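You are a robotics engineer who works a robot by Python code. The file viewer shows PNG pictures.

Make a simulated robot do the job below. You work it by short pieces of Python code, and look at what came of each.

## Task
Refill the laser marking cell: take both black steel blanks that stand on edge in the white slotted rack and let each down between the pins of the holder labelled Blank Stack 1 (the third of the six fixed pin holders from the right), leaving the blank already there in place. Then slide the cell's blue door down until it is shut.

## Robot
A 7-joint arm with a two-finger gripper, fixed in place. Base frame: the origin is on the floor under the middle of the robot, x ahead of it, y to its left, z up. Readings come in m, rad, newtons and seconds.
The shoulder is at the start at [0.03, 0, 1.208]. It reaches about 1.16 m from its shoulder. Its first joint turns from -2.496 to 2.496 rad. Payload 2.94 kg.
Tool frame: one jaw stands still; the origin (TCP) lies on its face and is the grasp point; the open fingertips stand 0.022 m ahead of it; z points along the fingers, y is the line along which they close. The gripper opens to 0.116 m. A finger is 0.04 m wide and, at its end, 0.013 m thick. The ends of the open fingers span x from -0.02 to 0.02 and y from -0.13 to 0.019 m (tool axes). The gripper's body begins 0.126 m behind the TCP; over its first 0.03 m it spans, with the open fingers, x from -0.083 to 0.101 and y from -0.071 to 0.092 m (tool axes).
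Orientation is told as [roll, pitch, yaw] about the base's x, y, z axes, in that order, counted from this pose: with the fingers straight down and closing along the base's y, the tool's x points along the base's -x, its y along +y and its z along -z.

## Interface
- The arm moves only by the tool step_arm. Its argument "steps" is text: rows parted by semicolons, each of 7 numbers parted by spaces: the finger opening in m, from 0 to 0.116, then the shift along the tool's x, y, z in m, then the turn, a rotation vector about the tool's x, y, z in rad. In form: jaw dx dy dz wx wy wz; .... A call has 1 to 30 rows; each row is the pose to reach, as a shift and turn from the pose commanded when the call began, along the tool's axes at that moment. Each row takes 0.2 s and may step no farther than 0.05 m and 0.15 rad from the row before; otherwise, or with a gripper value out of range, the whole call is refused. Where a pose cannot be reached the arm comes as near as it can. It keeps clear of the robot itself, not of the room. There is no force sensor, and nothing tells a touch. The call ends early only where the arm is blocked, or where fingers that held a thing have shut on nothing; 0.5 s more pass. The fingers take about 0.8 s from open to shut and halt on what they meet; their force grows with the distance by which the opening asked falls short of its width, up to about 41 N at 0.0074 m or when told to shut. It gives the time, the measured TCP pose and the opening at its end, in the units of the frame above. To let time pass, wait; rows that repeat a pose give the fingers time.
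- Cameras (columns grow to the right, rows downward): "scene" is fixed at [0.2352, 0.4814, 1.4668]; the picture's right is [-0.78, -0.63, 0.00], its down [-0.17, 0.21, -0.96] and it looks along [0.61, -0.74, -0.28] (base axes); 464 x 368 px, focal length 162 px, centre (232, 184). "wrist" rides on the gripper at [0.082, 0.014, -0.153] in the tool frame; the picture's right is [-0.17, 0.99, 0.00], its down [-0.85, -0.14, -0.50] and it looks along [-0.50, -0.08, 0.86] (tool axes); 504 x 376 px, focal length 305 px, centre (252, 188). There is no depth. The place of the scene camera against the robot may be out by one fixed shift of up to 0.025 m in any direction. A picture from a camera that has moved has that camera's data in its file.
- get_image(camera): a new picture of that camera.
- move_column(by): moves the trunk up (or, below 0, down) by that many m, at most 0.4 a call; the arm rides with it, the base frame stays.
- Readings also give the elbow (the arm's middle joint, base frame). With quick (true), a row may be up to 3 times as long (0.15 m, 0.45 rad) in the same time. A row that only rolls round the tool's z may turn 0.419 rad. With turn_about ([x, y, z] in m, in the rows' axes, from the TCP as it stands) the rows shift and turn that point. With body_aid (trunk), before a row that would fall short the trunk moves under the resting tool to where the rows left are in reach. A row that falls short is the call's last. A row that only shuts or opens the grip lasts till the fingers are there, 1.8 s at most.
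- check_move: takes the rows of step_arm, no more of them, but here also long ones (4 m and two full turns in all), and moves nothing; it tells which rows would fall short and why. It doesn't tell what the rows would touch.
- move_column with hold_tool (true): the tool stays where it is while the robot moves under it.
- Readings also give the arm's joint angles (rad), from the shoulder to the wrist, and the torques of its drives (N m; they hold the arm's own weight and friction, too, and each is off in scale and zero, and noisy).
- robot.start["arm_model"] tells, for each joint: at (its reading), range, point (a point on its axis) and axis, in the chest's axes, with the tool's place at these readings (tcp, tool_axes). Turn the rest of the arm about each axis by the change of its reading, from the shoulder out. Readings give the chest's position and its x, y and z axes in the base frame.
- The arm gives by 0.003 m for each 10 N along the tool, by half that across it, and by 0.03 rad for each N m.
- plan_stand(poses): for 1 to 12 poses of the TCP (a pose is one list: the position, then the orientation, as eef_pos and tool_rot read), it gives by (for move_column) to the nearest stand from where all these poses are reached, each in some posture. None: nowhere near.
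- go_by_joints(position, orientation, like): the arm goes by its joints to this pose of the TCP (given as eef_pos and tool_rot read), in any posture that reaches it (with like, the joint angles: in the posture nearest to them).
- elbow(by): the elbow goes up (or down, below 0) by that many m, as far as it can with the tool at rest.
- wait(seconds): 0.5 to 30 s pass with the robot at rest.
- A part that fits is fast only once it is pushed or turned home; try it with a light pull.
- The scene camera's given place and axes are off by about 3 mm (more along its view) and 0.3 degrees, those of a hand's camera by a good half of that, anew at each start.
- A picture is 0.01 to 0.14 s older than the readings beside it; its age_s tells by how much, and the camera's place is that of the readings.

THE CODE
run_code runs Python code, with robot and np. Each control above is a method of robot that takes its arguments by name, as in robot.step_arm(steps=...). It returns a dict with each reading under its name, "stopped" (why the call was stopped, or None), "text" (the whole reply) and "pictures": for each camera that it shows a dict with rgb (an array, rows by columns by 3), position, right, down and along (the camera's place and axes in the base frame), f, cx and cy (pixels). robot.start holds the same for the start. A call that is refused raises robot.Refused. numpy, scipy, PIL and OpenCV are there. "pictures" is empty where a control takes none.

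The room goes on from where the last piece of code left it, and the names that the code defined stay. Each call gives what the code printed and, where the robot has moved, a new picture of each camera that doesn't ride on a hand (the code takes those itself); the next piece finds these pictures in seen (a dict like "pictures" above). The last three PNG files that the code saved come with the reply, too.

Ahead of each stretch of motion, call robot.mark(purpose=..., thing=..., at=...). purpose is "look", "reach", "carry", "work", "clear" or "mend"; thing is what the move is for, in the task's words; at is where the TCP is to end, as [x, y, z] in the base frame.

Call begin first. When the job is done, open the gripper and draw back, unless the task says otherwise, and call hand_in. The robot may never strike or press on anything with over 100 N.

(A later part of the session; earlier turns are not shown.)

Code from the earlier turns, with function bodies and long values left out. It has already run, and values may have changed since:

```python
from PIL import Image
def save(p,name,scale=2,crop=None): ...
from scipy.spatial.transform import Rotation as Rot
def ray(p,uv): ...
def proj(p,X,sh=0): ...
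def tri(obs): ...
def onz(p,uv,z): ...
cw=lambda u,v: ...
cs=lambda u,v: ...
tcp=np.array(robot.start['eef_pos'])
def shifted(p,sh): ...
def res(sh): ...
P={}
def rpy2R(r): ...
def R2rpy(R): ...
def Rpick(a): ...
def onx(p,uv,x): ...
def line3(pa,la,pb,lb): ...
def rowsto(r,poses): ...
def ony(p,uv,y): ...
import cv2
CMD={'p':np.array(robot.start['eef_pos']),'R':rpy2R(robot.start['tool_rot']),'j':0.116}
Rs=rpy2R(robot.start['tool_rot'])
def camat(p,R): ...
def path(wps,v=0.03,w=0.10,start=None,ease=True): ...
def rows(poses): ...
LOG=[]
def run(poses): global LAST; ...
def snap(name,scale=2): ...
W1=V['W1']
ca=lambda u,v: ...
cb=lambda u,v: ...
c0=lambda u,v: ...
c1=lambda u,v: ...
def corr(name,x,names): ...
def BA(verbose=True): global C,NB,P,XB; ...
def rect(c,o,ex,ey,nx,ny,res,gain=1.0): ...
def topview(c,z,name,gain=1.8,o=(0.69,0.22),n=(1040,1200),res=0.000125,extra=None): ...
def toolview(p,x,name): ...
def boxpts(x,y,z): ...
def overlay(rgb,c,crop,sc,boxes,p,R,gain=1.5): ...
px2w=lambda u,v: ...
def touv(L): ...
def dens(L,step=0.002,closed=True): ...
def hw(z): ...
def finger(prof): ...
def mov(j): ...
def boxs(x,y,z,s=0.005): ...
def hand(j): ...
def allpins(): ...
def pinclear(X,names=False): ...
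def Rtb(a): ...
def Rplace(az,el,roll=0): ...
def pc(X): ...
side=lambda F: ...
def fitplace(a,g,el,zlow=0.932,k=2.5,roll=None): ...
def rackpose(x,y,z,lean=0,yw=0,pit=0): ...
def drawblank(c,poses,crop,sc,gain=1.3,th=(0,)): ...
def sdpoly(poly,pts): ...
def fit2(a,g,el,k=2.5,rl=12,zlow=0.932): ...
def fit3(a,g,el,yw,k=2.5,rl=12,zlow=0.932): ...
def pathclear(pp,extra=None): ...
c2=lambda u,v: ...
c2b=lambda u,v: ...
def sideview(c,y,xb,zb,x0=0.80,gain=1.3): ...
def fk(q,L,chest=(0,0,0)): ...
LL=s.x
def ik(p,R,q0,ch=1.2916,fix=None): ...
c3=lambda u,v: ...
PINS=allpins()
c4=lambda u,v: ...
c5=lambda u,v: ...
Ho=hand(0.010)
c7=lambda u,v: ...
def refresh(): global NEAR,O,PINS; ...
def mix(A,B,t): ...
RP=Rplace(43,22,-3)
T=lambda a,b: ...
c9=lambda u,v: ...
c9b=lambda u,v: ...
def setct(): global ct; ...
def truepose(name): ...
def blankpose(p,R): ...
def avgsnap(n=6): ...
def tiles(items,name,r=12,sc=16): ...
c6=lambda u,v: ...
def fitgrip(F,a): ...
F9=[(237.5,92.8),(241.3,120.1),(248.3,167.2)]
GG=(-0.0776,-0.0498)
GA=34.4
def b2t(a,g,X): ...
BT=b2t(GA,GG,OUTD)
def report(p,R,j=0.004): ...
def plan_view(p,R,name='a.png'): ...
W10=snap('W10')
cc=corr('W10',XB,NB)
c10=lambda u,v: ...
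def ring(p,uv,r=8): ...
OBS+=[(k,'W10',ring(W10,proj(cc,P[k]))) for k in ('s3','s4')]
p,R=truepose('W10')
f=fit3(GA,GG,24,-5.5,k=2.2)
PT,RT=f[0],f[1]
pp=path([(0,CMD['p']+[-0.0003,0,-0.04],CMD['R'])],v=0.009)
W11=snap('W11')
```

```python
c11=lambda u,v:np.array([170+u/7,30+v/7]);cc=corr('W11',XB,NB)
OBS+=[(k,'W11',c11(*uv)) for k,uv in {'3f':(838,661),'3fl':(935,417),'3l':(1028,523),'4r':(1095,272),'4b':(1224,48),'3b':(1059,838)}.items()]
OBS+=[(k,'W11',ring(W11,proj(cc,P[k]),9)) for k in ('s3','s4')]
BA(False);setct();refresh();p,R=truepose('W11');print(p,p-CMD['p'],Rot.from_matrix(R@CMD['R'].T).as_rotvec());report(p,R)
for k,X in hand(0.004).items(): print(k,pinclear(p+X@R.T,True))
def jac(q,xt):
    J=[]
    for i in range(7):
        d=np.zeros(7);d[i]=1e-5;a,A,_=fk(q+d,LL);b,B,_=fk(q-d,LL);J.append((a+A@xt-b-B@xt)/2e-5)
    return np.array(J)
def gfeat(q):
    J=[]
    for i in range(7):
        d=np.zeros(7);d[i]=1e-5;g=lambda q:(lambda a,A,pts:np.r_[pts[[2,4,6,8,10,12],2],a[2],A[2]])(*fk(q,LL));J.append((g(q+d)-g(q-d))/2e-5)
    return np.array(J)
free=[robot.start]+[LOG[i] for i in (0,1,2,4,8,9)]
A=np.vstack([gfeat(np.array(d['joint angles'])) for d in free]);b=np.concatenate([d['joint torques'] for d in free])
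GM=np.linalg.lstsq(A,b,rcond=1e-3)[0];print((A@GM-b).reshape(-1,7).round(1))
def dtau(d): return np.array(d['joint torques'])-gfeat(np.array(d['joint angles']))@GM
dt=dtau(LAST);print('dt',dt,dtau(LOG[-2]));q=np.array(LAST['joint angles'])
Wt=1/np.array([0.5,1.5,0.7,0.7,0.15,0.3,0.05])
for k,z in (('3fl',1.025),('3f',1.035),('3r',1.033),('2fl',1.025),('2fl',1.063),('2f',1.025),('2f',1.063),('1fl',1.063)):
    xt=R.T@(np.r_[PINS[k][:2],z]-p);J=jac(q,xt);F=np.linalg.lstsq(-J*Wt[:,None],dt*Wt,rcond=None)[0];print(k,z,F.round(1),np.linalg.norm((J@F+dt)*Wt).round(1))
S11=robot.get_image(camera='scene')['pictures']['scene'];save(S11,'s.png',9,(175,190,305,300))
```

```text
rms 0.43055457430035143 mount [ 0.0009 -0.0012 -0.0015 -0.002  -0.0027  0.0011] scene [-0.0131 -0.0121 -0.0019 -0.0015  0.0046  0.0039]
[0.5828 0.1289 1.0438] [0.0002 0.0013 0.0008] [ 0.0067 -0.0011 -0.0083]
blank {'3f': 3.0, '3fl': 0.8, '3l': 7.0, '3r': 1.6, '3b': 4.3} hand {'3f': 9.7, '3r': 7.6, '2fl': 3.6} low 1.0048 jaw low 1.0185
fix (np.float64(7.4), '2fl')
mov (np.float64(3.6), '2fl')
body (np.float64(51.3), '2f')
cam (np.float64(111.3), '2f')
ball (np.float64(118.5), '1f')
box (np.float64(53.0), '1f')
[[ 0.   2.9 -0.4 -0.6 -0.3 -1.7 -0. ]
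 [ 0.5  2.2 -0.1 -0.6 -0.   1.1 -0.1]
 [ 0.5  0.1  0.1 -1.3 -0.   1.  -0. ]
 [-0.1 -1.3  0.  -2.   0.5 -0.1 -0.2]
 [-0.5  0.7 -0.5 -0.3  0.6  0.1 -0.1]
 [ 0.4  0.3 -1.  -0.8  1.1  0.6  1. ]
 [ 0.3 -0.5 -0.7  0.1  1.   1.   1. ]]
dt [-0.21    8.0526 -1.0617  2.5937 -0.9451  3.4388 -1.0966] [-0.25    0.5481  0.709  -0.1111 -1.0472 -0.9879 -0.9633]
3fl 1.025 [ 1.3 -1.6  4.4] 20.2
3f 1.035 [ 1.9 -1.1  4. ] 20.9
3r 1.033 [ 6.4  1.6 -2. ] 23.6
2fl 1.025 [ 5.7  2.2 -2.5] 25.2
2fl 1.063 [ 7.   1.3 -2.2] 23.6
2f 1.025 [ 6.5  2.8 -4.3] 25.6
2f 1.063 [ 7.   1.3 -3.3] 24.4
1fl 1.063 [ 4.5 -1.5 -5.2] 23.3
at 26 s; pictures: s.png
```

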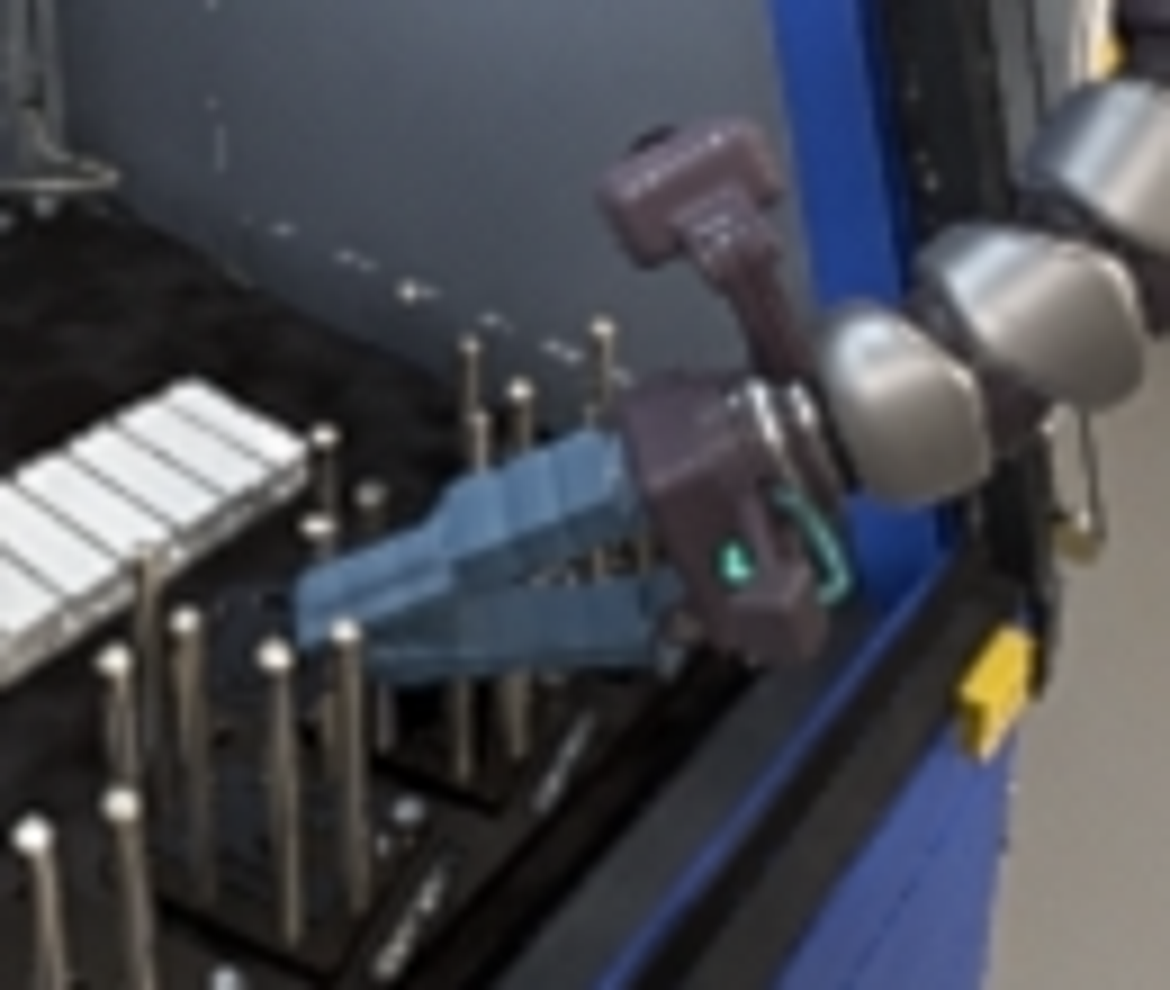

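```python
REF=LOG[9]
def contact(p,R,d=None):
    d=d or LAST;dt=dtau(d)-dtau(REF);print('dt',dt.round(2));q=np.array(d['joint angles'])
    for k,dz in (('3fl',-0.022),('3f',-0.012),('3r',-0.012),('3b',-0.036),('2fl',-0.02),('2fl',0.025),('2f',-0.02)):
        xt=R.T@(np.r_[PINS[k][:2],p[2]+dz]-p);J=jac(q,xt);F=np.linalg.lstsq(-J*Wt[:,None],dt*Wt,rcond=None)[0];print('  ',k,dz,F.round(1),np.linalg.norm((J@F+dt)*Wt).round(1))
contact(p,R)
```

```text
dt [ 0.04  7.5  -1.77  2.7   0.1   4.43 -0.13]
   3fl -0.022 [3.7 0.9 2.2] 1.5
   3f -0.012 [3.9 0.9 2.5] 1.2
   3r -0.012 [4.5 1.1 1.8] 4.9
   3b -0.036 [4.  1.1 1.5] 3.6
   2fl -0.02 [4.7 1.4 1.7] 6.6
   2fl 0.025 [5.1 1.  2.5] 5.1
   2f -0.02 [5.2 1.7 1.2] 8.1
at 26 s; pictures: none, as the robot has not moved
```

```python
p0=CMD['p'].copy()
pp=path([(0,p0+[0.0014,-0.0002,-0.006],CMD['R']),(0,p0+[0.0015,-0.0002,-0.045],CMD['R'])],v=0.011)
run(pp);W12=snap('W12');save(W12,'a.png',6,(170,30,390,200))
report(W12['tcp'],W12['R']);contact(W12['tcp'],W12['R'])
```

```text
t 27.7 pos [0.5823, 0.1275, 1.0] err [-0.0018  0.0001  0.002 ] roterr [ 0.0035 -0.0018  0.0011] w 0.0034 
 q [0.079, 0.414, 0.438, 0.55, -1.353, -0.311, 0.955] tau [1.89, -17.5, 2.07, -5.84, 0.22, -2.11, -0.06] elbow [0.3603, -0.1709, 1.3219] chest [0.0013, -0.0004, 1.2921]
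blank {'3f': 1.5, '3fl': 2.2, '3l': 8.1, '3r': 0.6, '3b': 5.3} hand {'3f': 10.4, '3r': 7.0, '2f': 11.0, '2fl': 2.7} low 0.9609 jaw low 0.9747
dt [ 2.14  0.09  1.81 -7.71  1.47 -0.62 -0.05]
   3fl -0.022 [-2.8  2.6  1.9] 2.5
   3f -0.012 [-2.9  2.7  2.1] 2.7
   3r -0.012 [-2.5  3.1  1.7] 2.4
   3b -0.036 [-2.5  2.6  1.7] 2.0
   2fl -0.02 [-2.4  3.6  1.9] 3.1
   2fl 0.025 [-2.6  3.7  1.6] 3.5
   2f -0.02 [-2.3  3.8  1.9] 3.6
at 28 s; pictures: scene, W12.png, a.png
```

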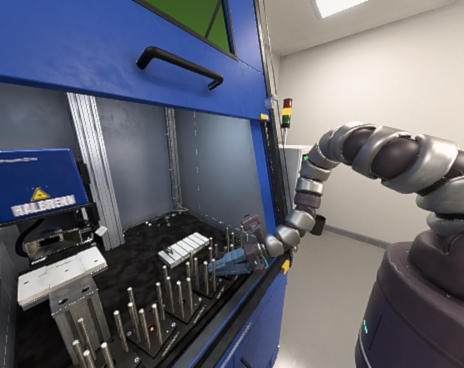

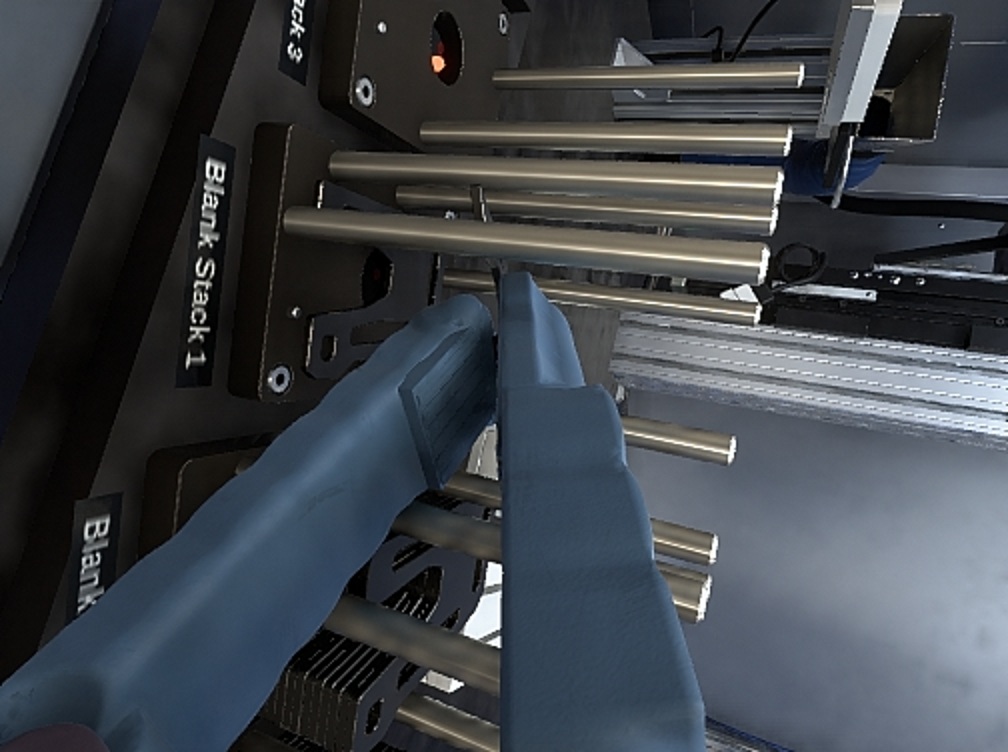

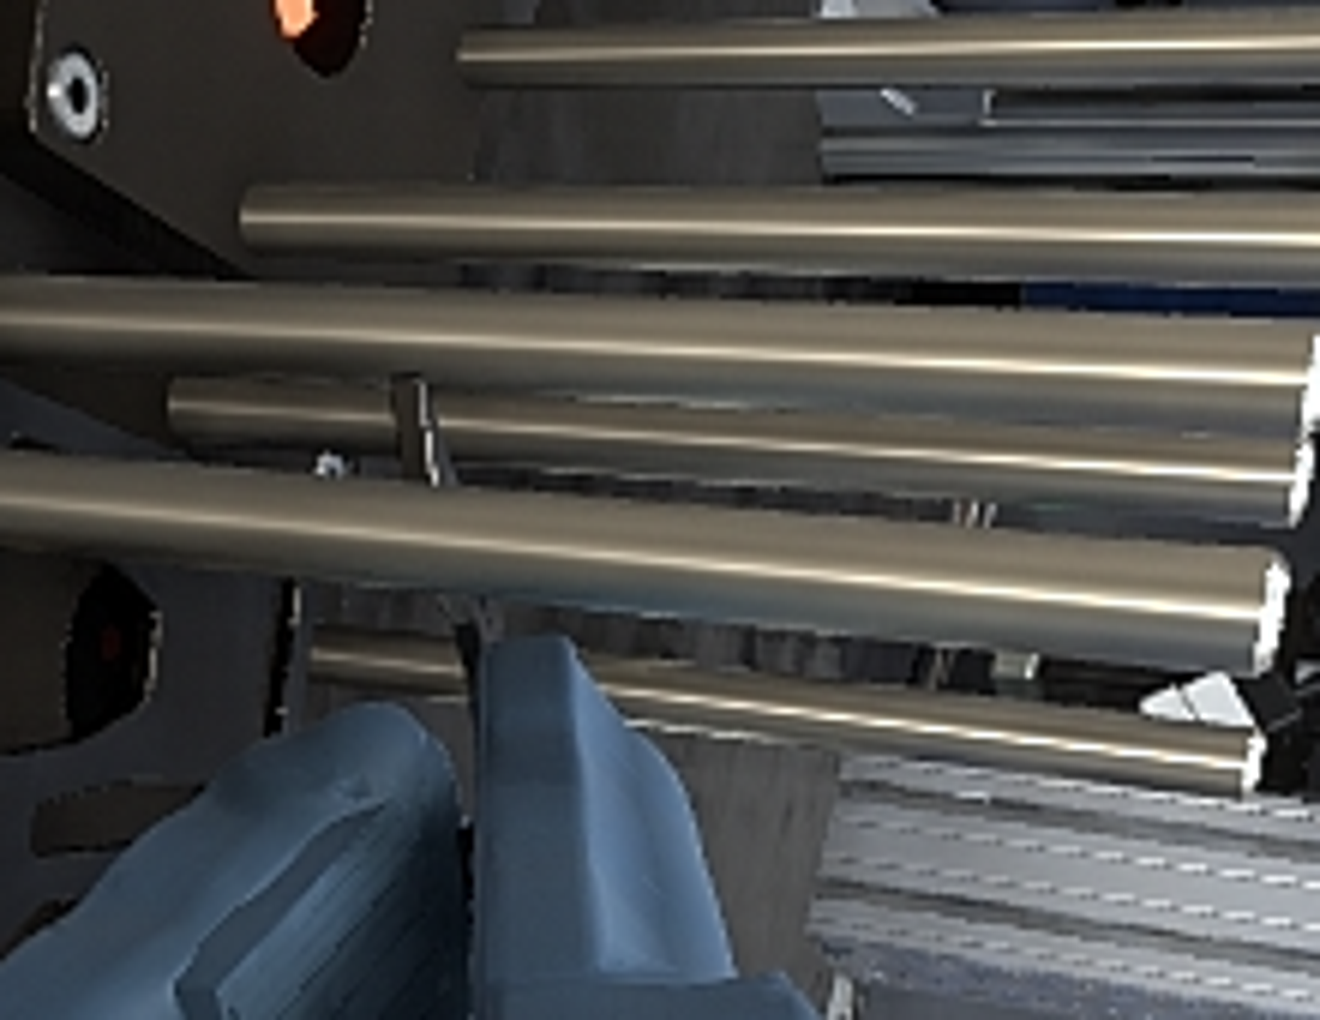

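```python
RB=Rplace(42.0,20.5,-6.3)
zb=0.9328-(BT@RB.T)[:,2].min();pb=np.array([CMD['p'][0]-0.001,CMD['p'][1],zb-0.0015]);print(pb);report(pb+[-0.001,0,0.0015],RB);report(pb+[-0.001,0,0.0015],RB,0.008)
run(path([(0,pb,RB)],v=0.010));W13=snap('W13')
report(W13['tcp'],W13['R']);contact(W13['tcp'],W13['R'])
```

```text
[0.5831 0.1274 0.9656]
blank {'3f': 2.0, '3fl': 1.6, '3l': 7.2, '3r': 0.8, '3b': 3.9} hand {'3f': 10.6, '3r': 7.1, '2f': 11.5, '2fl': 2.9} low 0.9328 jaw low 0.9415
blank {'3f': 2.0, '3fl': 1.6, '3l': 7.2, '3r': 0.8, '3b': 3.9} hand {'3f': 10.6, '3r': 7.1, '2f': 11.2, '2fl': 2.7} low 0.9328 jaw low 0.9375
t 29.3 pos [0.5833, 0.129, 0.9676] err [0.0002 0.0016 0.002 ] roterr [-0.0022 -0.0021  0.0001] w 0.0027 
 q [0.051, 0.464, 0.398, 0.52, -1.374, -0.375, 1.028] tau [1.64, -15.25, 1.82, -1.42, -0.22, -0.85, -0.07] elbow [0.3762, -0.1557, 1.2801] chest [0.0014, -0.0006, 1.2921]
blank {'3f': 3.9, '3fl': 0.2, '3l': 5.8, '3r': 2.0, '3b': 2.4} hand {'3f': 10.0, '3r': 7.2, '2f': 11.7, '2fl': 3.2} low 0.9333 jaw low 0.9419
dt [ 1.89  2.98  1.31 -3.13  1.24  0.69 -0.09]
   3fl -0.022 [-0.4  2.7  1.3] 3.6
   3f -0.012 [-0.4  2.9  1.4] 3.6
   3r -0.012 [0.6 3.5 0.8] 3.6
   3b -0.036 [0.3 3.  0.8] 3.2
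   2fl -0.02 [0.7 3.8 0.7] 3.4
   2fl 0.025 [0.8 3.8 0.9] 4.4
   2f -0.02 [1.1 4.1 0.5] 3.4
at 29 s; pictures: scene, W13.png
```

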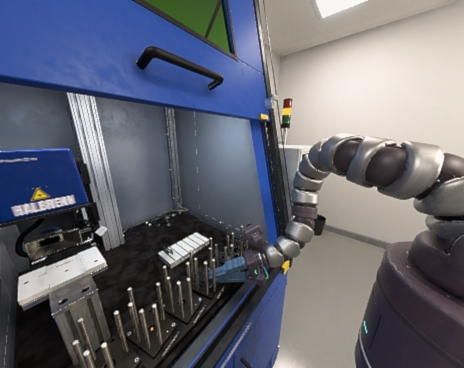

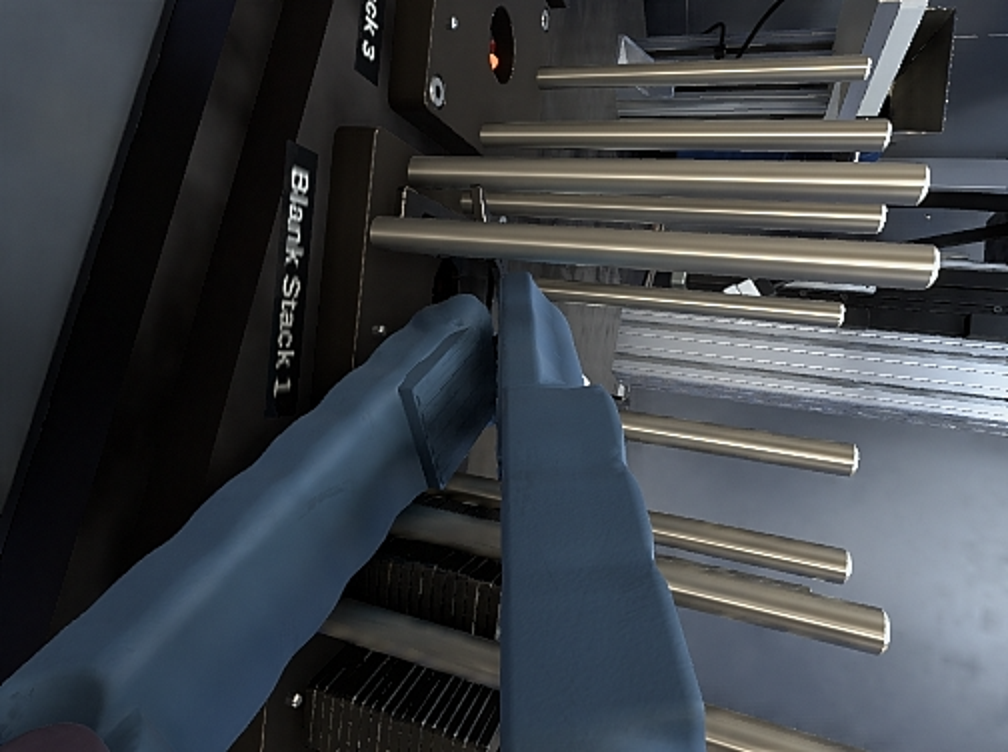

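```python
dA=np.array([np.cos(np.radians(42)),np.sin(np.radians(42)),0]);dL=np.array([-dA[1],dA[0],0])
p0=CMD['p'].copy();pe=p0-0.042*dA+0.002*dL+[0,0,0.003]
robot.mark(purpose='clear',thing='first black steel blank in Blank Stack 1',at=list(map(float,pe)))
st=dict(j=0.008,p=p0,R=RB)
pp=[(0.008,p0,RB)]+path([(0.008,p0-0.012*dA+0.002*dL,RB),(0.008,pe,RB)],v=0.009,start=st)
print(pathclear(pp));run(pp);W14=snap('W14');save(W14,'a.png',7,(150,50,310,200));contact(W14['tcp'],W14['R'])
S14=robot.get_image(camera='scene')['pictures']['scene'];Image.fromarray(np.clip(S14['rgb']*1.8,0,255).astype(np.uint8)).crop((175,235,265,310)).resize((1080,900),Image.BICUBIC).save('s.png')
```

```text
['-2/1f', '-1/1f', '-2/1f', '4/1f', '6/2fl', '7/2fl', '7/2fl', '7/2fl']
t 31.3 pos [0.5494, 0.1013, 0.9693] err [-0.0011  0.0005  0.0007] roterr [-0.0007 -0.0007  0.0001] w 0.008 
 q [0.208, 0.468, 0.389, 0.543, -1.464, -0.361, 0.932] tau [-0.15, -15.3, -0.44, 2.76, -1.23, -1.13, -0.02] elbow [0.3461, -0.2046, 1.2752] chest [0.0022, -0.0002, 1.2916]
dt [ 0.1   1.67 -1.02 -0.27  0.26  0.28 -0.04]
   3fl -0.022 [-1.  -0.8  1.2] 1.9
   3f -0.012 [-1.  -0.8  1.2] 1.9
   3r -0.012 [-0.7 -0.4  0.8] 2.2
   3b -0.036 [-0.8 -0.5  0.8] 2.1
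   2fl -0.02 [-0.7 -0.3  1. ] 2.1
   2fl 0.025 [-0.6 -0.3  0.8] 2.2
   2f -0.02 [-0.6 -0.2  0.9] 2.2
at 31 s; pictures: scene, W14.png, a.png, s.png
```

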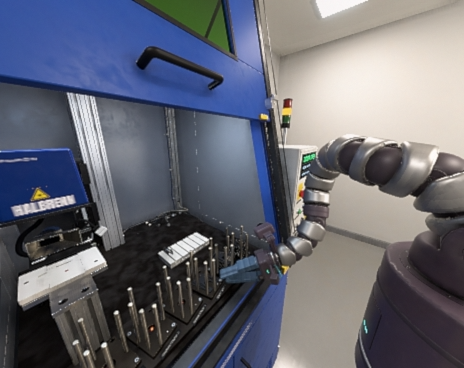

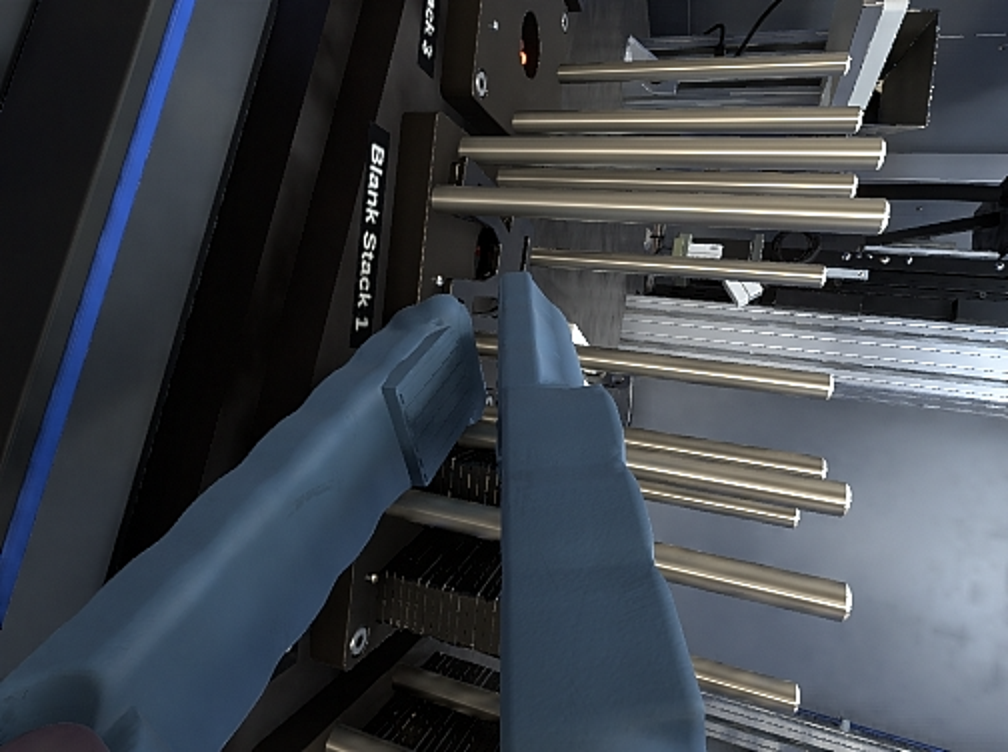

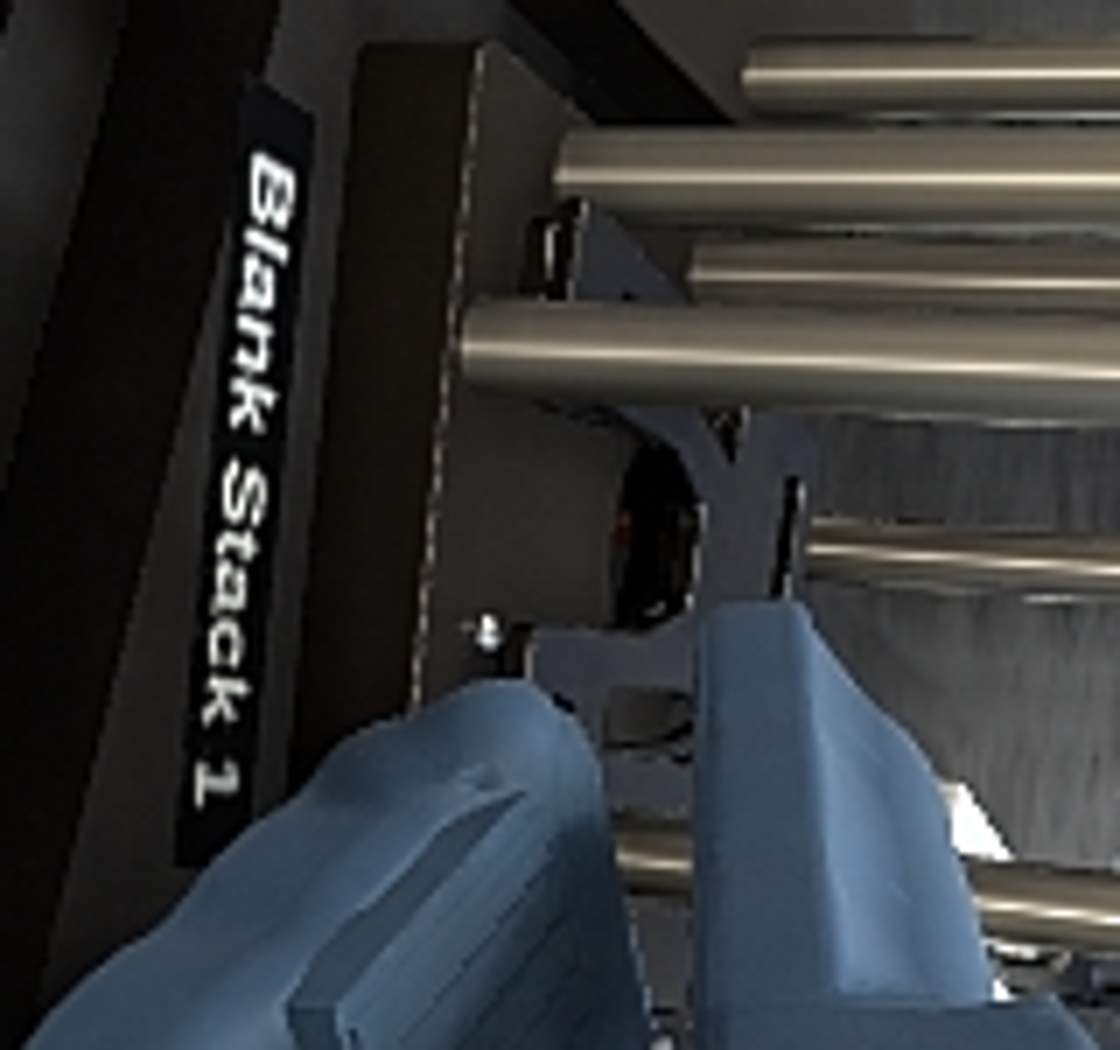

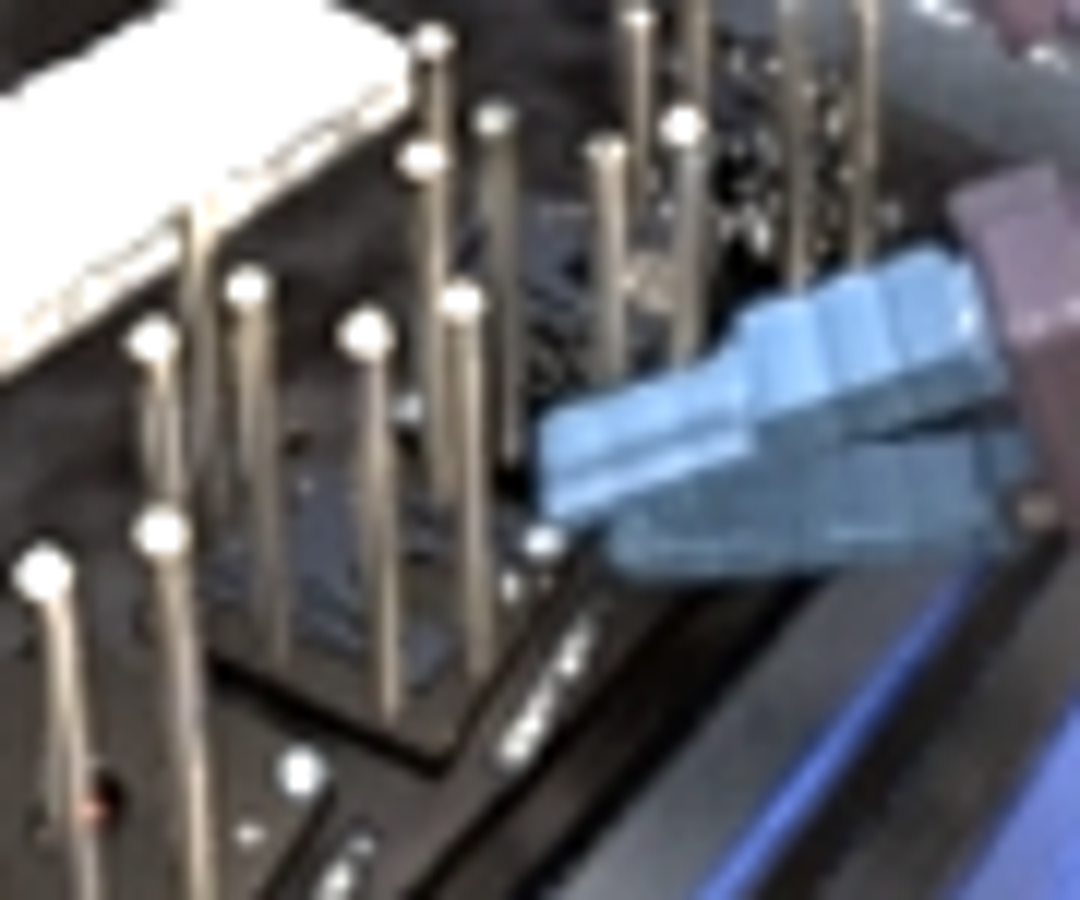

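```python
def intool(c,p,R):
    q=dict(c);q['position']=R.T@(c['position']-p)
    for k in ('right','down','along'): q[k]=R.T@c[k]
    return q
a=intool(C['S'],tcp,Rs);b=intool(C['S'],W1['tcp'],W1['R']);cor=[]
for u,v in [((185,58),(950,210)),((46,195),(876,203)),((58,375),(873,392)),((185,292),(950,437)),((245,72),(1045,215)),((253,292),(1038,428))]:
    X,e=tri([(a,np.array([270+u[0]/8,30+u[1]/8])),(b,np.array([210+(v[0]-800)/10,135+v[1]/10]))]);cor.append(X);print(X,e)
cor=np.array(cor);o=cor[3].copy();e1=(cor[1]+cor[2]-cor[0]-cor[3])/2;e2=(cor[4]+cor[5]-cor[0]-cor[3])/2;e3=cor[0]-cor[3]
G=boxs((-.05,1.05),(-.3,1.1),(-.05,1.05),0.12);BOX=o+G@np.array([e1,e2,e3])
print('box at bottom',pinclear(W13['tcp']+BOX@W13['R'].T,True))
p0=CMD['p'].copy()
wps=[(0.010,p0+[-0.004,0.002,0.06],Rplace(42,22,-6)),(0.012,p0+[0.004,0.010,0.145],Rplace(42,25,-8)),(0.016,(0.63,0.125,1.15),mix(Rpick(56),RP,0.65)),(0.016,(0.76,0.15,1.13),mix(Rpick(56),RP,0.12)),(0.016,(0.84,0.164,1.06),Rpick(53)),(0.016,(0.872,0.1655,1.0),Rpick(48))]
pp=path(wps,v=0.032,w=0.11);print(len(pp),pathclear(pp));print(robot.check_move(steps=rows(pp[:30]))['text'])
q=np.array(LAST['joint angles'])
for j,p,R in pp+[(0,np.array(p),Rpick(e)) for p,e in [((0.877,0.161,0.958),45),((0.895,0.14,0.99),45),((0.916,0.125,0.958),45),((0.89,0.125,0.958),40),((0.865,0.125,0.958),34)]]:
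    q,e=ik(p,R,q);print(p,q.round(2),round(e,2))
for x in (0.872,0.877,0.882):
  for e in (42,44,46): print(x,e,{k:'%.0f %s'%pinclear(np.array([x,0.162,0.958])+Ho[k]@Rpick(e).T,True) for k in ('body','cam','ball')})
```

```text
[-0.0433  0.1066 -0.2243] [array([-1.05, -0.52]), array([0.81, 0.54])]
[-0.0964  0.0822 -0.2109] [array([-0.43, -0.22]), array([0.34, 0.22])]
[-0.0836  0.0879 -0.1529] [array([-0.14, -0.06]), array([0.1 , 0.07])]
[-0.0333  0.1082 -0.1601] [array([0.  , 0.01]), array([-0.02, -0.  ])]
[-0.0313  0.082  -0.2254] [array([-0.04, -0.02]), array([0.02, 0.02])]
[-0.02    0.0847 -0.1636] [array([0.26, 0.1 ]), array([-0.21, -0.13])]
box at bottom (np.float64(40.0), '1fl')
22 ['8/2fl', '10/2fl', '11/2fl', '12/2fl', '13/2fl', '29/2fl', '44/2fl', '49/3r', '51/3r', '56/3r', '63/2b', '66/2b', '73/2b', '84/2b', '97/2b', '110/2b', '108/3b', '79/3b', '54/3b', '29/3b', '11/3b', '14/3b']
every row is in reach
[0.5493 0.101  0.9793] [ 0.23  0.46  0.39  0.55 -1.47 -0.35  0.94] 0.0
[0.5473 0.1016 1.0023] [ 0.26  0.43  0.4   0.57 -1.46 -0.32  0.9 ] 0.0
[0.5466 0.103  1.0329] [ 0.3   0.4   0.42  0.59 -1.43 -0.29  0.85] 0.0
[0.5481 0.1054 1.0671] [ 0.33  0.36  0.43  0.62 -1.37 -0.26  0.81] 0.0
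[0.5515 0.1085 1.099 ] [ 0.34  0.32  0.44  0.63 -1.3  -0.23  0.78] 0.0
[0.5575 0.112  1.1192] [ 0.31  0.29  0.43  0.64 -1.22 -0.21  0.77] 0.0
[0.5769 0.1162 1.1344] [ 0.22  0.25  0.43  0.62 -1.11 -0.18  0.79] 0.0
[0.6046 0.1207 1.1457] [ 0.09  0.22  0.4   0.59 -1.01 -0.14  0.83] 0.0
[0.6304 0.1251 1.15  ] [-0.02  0.21  0.37  0.55 -0.95 -0.11  0.86] 0.0
[0.6514 0.1291 1.1494] [-0.1   0.21  0.33  0.52 -0.9  -0.08  0.89] 0.0
[0.6716 0.133  1.1478] [-0.18  0.21  0.29  0.49 -0.87 -0.05  0.91] 0.0
[0.6913 0.1369 1.1452] [-0.24  0.22  0.25  0.46 -0.85 -0.01  0.93] 0.0
[0.711  0.1407 1.1417] [-0.31  0.24  0.24  0.43 -0.85  0.02  0.92] 0.0
[0.731  0.1446 1.1374] [-0.38  0.26  0.24  0.4  -0.85  0.06  0.88] 0.0
[0.7518 0.1485 1.1322] [-0.45  0.28  0.26  0.36 -0.83  0.09  0.8 ] 0.0
[0.7741 0.1527 1.1239] [-0.52  0.3   0.27  0.32 -0.76  0.11  0.69] 0.0
[0.7986 0.1576 1.1056] [-0.55  0.34  0.26  0.28 -0.67  0.12  0.6 ] 0.0
[0.8223 0.1619 1.0816] [-0.54  0.38  0.23  0.25 -0.58  0.13  0.54] 0.0
[0.842  0.1641 1.0572] [-0.53  0.42  0.21  0.22 -0.52  0.12  0.52] 0.0
[0.8579 0.1651 1.0316] [-0.53  0.45  0.2   0.2  -0.5   0.11  0.52] 0.0
[0.8679 0.1655 1.0103] [-0.54  0.47  0.21  0.19 -0.5   0.09  0.54] 0.0
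[0.872  0.1655 1.    ] [-0.55  0.49  0.21  0.18 -0.5   0.08  0.55] 0.0
[0.877 0.161 0.958] [-0.61  0.53  0.25  0.16 -0.5   0.05  0.58] 0.0
[0.895 0.14  0.99 ] [-0.47  0.51  0.18  0.16 -0.47  0.06  0.53] 0.0
[0.916 0.125 0.958] [-0.3   0.55  0.08  0.11 -0.37  0.09  0.48] 0.0
[0.89  0.125 0.958] [ 0.55  0.65 -0.49  0.05 -1.16  0.18  1.11] 0.0
[0.865 0.125 0.958] [ 0.7   0.65 -0.58  0.1  -1.66  0.18  1.62] 0.0
0.872 42 {'body': '41 3b', 'cam': '10 3b', 'ball': '24 3b'}
0.872 44 {'body': '46 3b', 'cam': '12 3b', 'ball': '32 3b'}
0.872 46 {'body': '52 3b', 'cam': '13 3b', 'ball': '40 3b'}
0.877 42 {'body': '46 3b', 'cam': '16 3b', 'ball': '27 3b'}
0.877 44 {'body': '51 3b', 'cam': '17 3b', 'ball': '35 3b'}
0.877 46 {'body': '56 3b', 'cam': '18 3b', 'ball': '43 3b'}
0.882 42 {'body': '51 3b', 'cam': '20 3b', 'ball': '30 3b'}
0.882 44 {'body': '56 3b', 'cam': '22 3b', 'ball': '38 3b'}
0.882 46 {'body': '61 3b', 'cam': '23 3b', 'ball': '46 3b'}
at 31 s; pictures: scene
```

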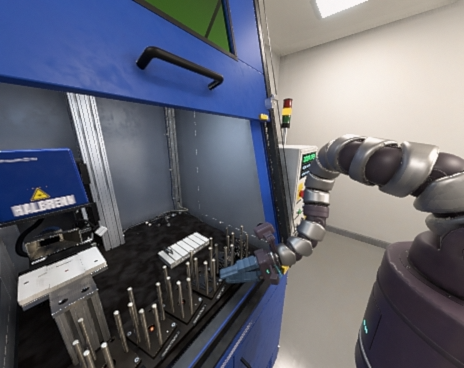

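```python
wps[-2]=(0.016,(0.852,0.1635,1.065),Rpick(52));wps[-1]=(0.016,(0.877,0.165,1.0),Rpick(47))
pp=path(wps,v=0.031,w=0.11);print(len(pp),pathclear(pp));print(robot.check_move(steps=rows(pp[:30]))['text'])
robot.mark(purpose='reach',thing='second black steel blank in the white slotted rack',at=[0.877,0.162,0.957])
run(pp);W15=snap('W15');cc=corr('W15',XB,NB);print(P['b1'],P['rk_f1'],P['rk_f2'],P['rk_b2'])
Image.fromarray(drawblank(cc,[rackpose(P['b1'][0]+0.0833,P['b1'][1]-0.00125,P['b1'][2]-0.0433)],(150,0,330,170),6,1.0,(0,0.0025))).save('a.png')
```

```text
22 ['8/2fl', '10/2fl', '11/2fl', '12/2fl', '13/2fl', '28/2fl', '44/2fl', '49/3r', '51/3r', '56/3r', '63/2b', '66/2b', '75/2b', '86/2b', '100/2b', '114/2b', '104/3b', '79/3b', '58/3b', '31/3b', '17/3b', '18/3b']
every row is in reach
t 36.8 pos [0.8776, 0.1616, 1.0007] err [ 0.0006 -0.0034  0.0007] roterr [-0.0066  0.0015  0.0009] w 0.0161 
 q [-0.569, 0.49, 0.229, 0.173, -0.478, 0.08, 0.515] tau [-0.14, -24.17, -1.18, -5.89, -0.16, -0.69, 0.0] elbow [0.4891, 0.1398, 1.3592] chest [0.0037, 0.0016, 1.2927]
[0.8203 0.16   0.9506] [0.8047 0.1596 0.9248] [0.8047 0.1239 0.9249] [0.9151 0.124  0.9248]
at 37 s; pictures: scene, W15.png, a.png
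```

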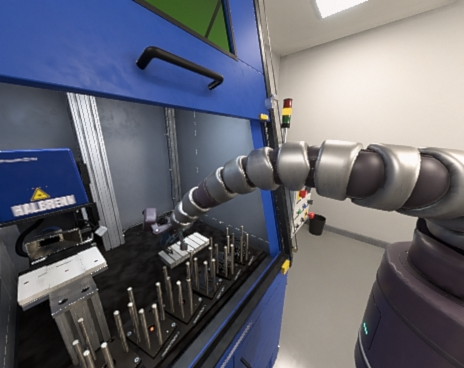

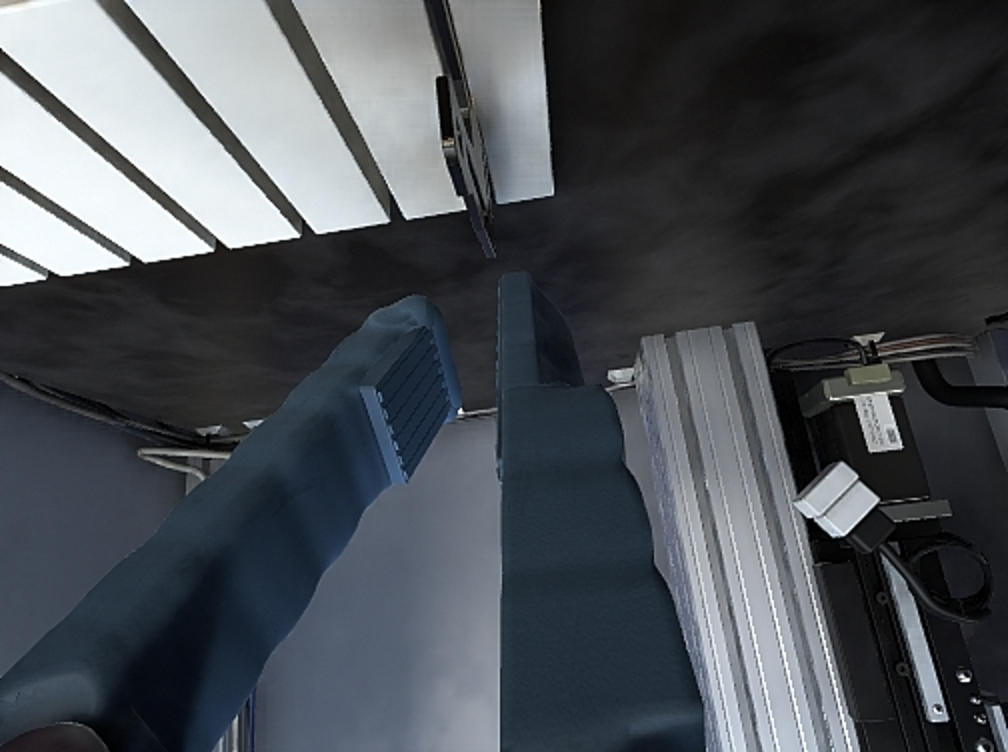

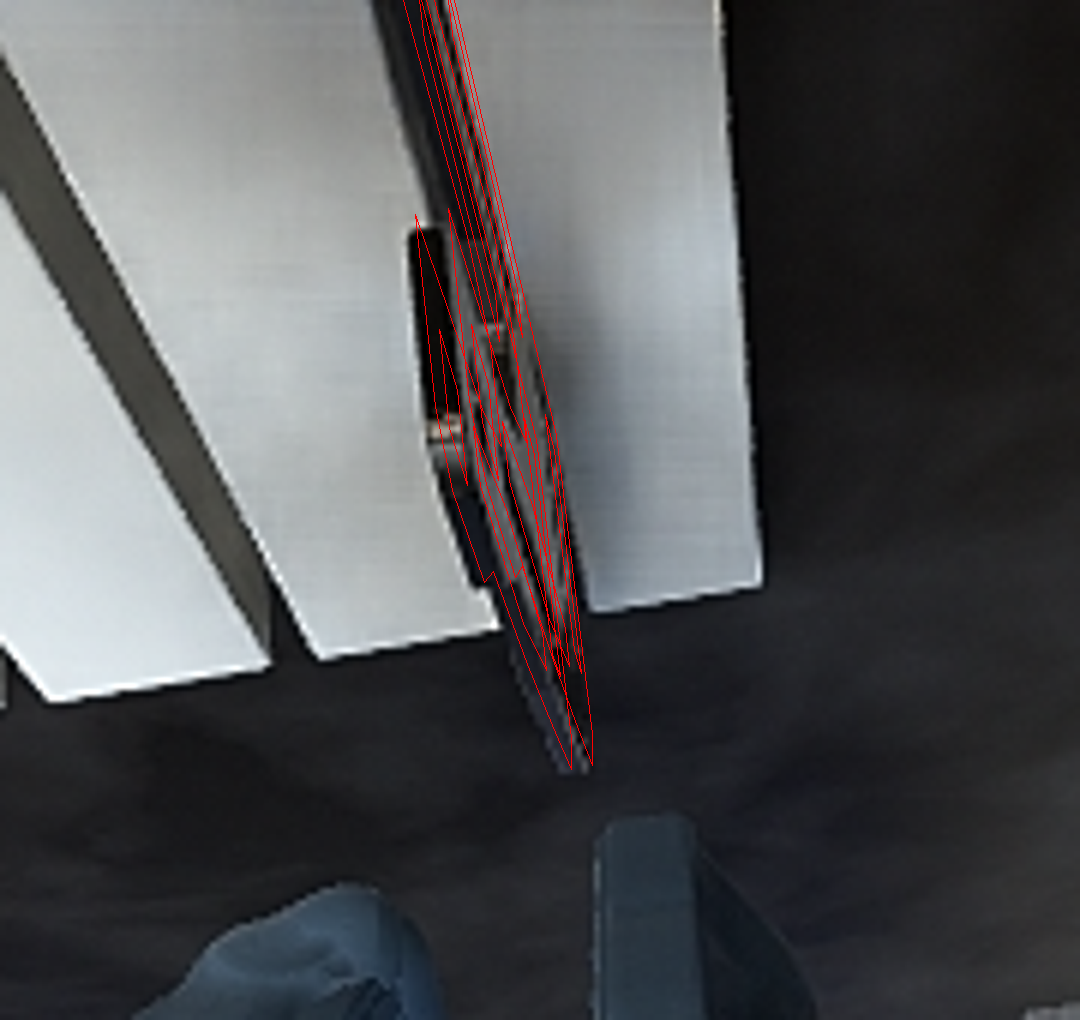

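```python
pp=path([(0.016,(0.877,0.1672,0.992),Rpick(46.7)),(0.015,(0.8765,0.167,0.972),Rpick(46)),(0.013,(0.876,0.164,0.9565),Rpick(45))],v=0.014)
print(pathclear(pp),robot.check_move(steps=rows(pp))['text'])
run(pp);W16=snap('W16');cc=corr('W16',XB,NB)
Image.fromarray(drawblank(cc,[rackpose(P['b1'][0]+0.0833,P['b1'][1]-0.00125,P['b1'][2]-0.0433)],(150,0,330,190),6,1.0,(0,0.0025))).save('a.png')
```

```text
['18/3b', '18/3b', '17/3b', '17/3b', '16/3b', '16/3b'] every row is in reach
t 39.0 pos [0.8751, 0.1644, 0.9592] err [-0.0009  0.0004  0.0027] roterr [-0.0007 -0.0006 -0.0007] w 0.0129 
 q [-0.634, 0.529, 0.264, 0.159, -0.482, 0.051, 0.559] tau [-0.11, -21.86, 0.06, -5.47, -0.2, -0.92, 0.01] elbow [0.4799, 0.1457, 1.3154] chest [0.0035, 0.0018, 1.2927]
at 39 s; pictures: scene, W16.png, a.png
```

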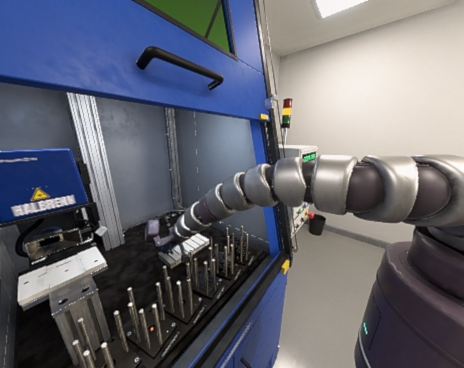

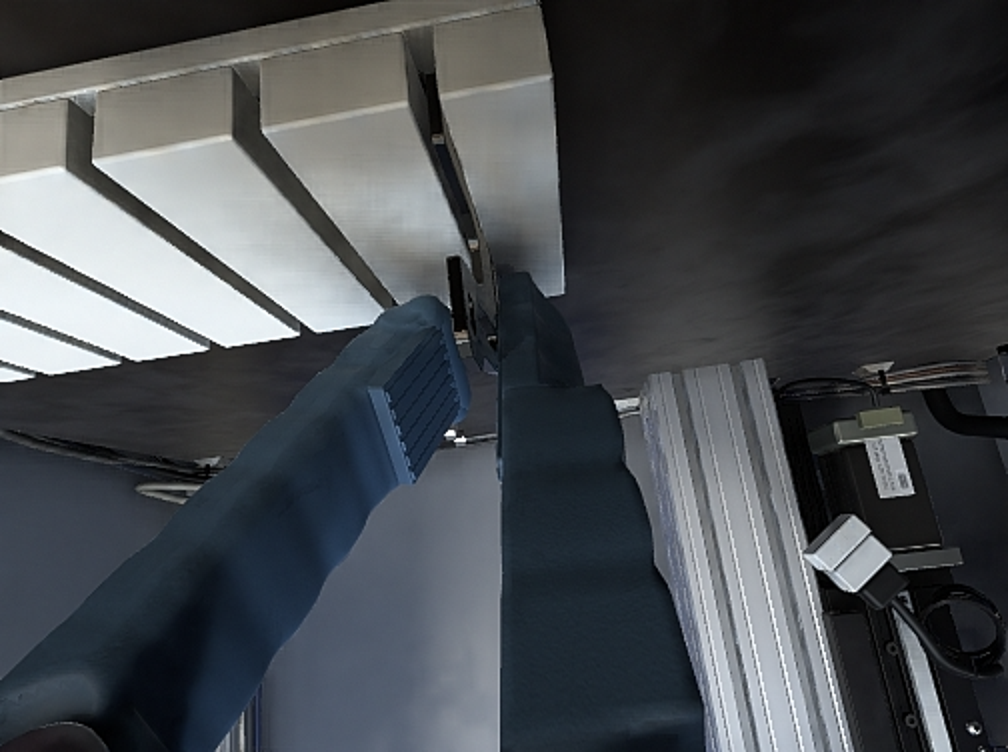

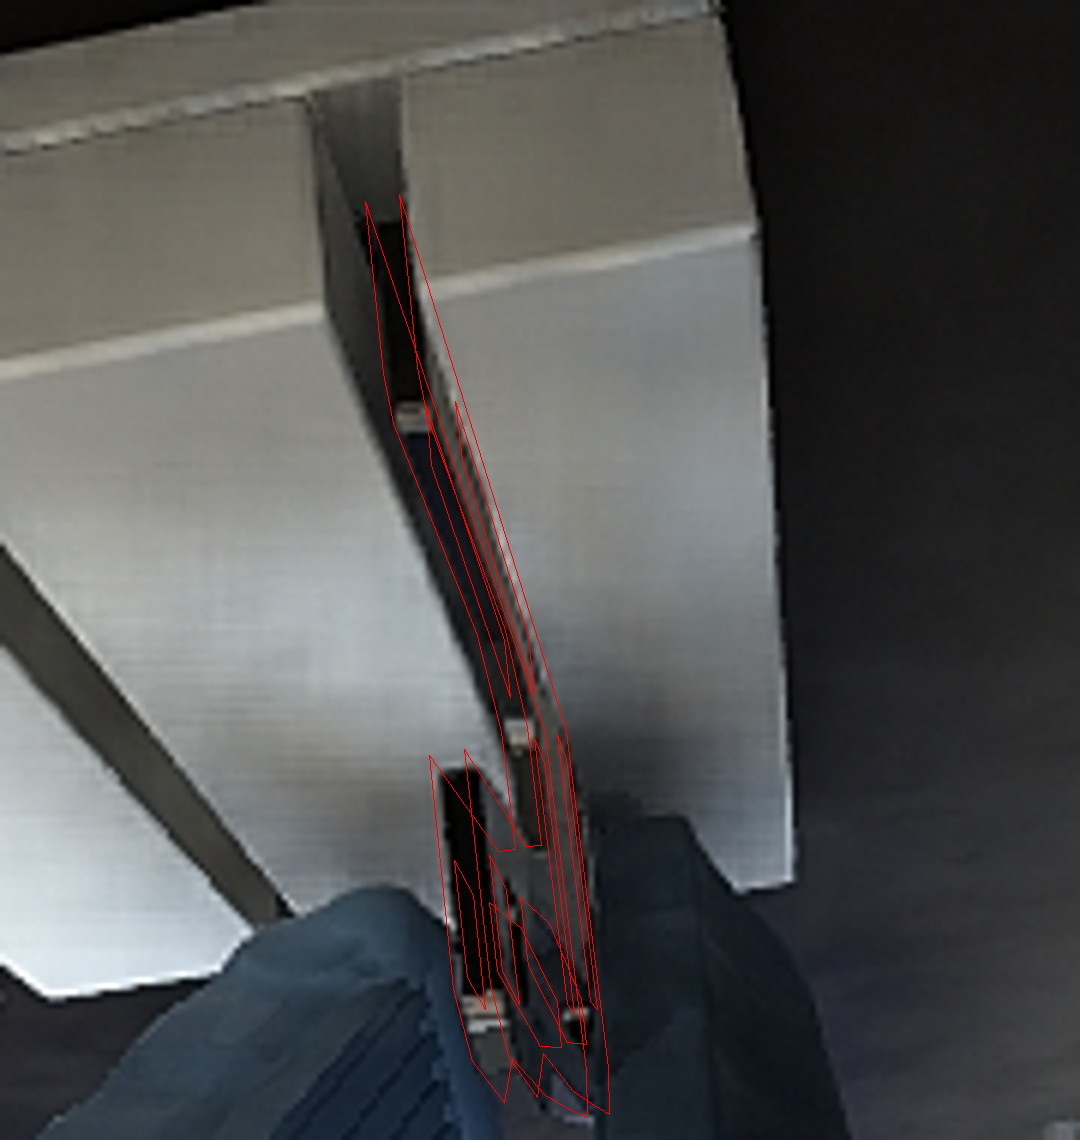

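```python
p=CMD['p']+[0,-0.0018,-0.0012]
run([(0.010,p,CMD['R']),(0.0,p,CMD['R'])]);W17=snap('W17');save(W17,'a.png',6,(100,0,300,190))
```

```text
t 39.7 pos [0.8741, 0.1621, 0.9576] err [-0.0019 -0.0001  0.0023] roterr [-0.0007  0.0024 -0.0007] w 0.0032 
 q [-0.628, 0.529, 0.262, 0.161, -0.482, 0.051, 0.559] tau [0.25, -22.93, -0.3, -5.03, -0.11, -0.73, -0.03] elbow [0.4821, 0.1454, 1.3141] chest [0.0036, 0.0018, 1.2927]
at 40 s; pictures: scene, W17.png, a.png
```

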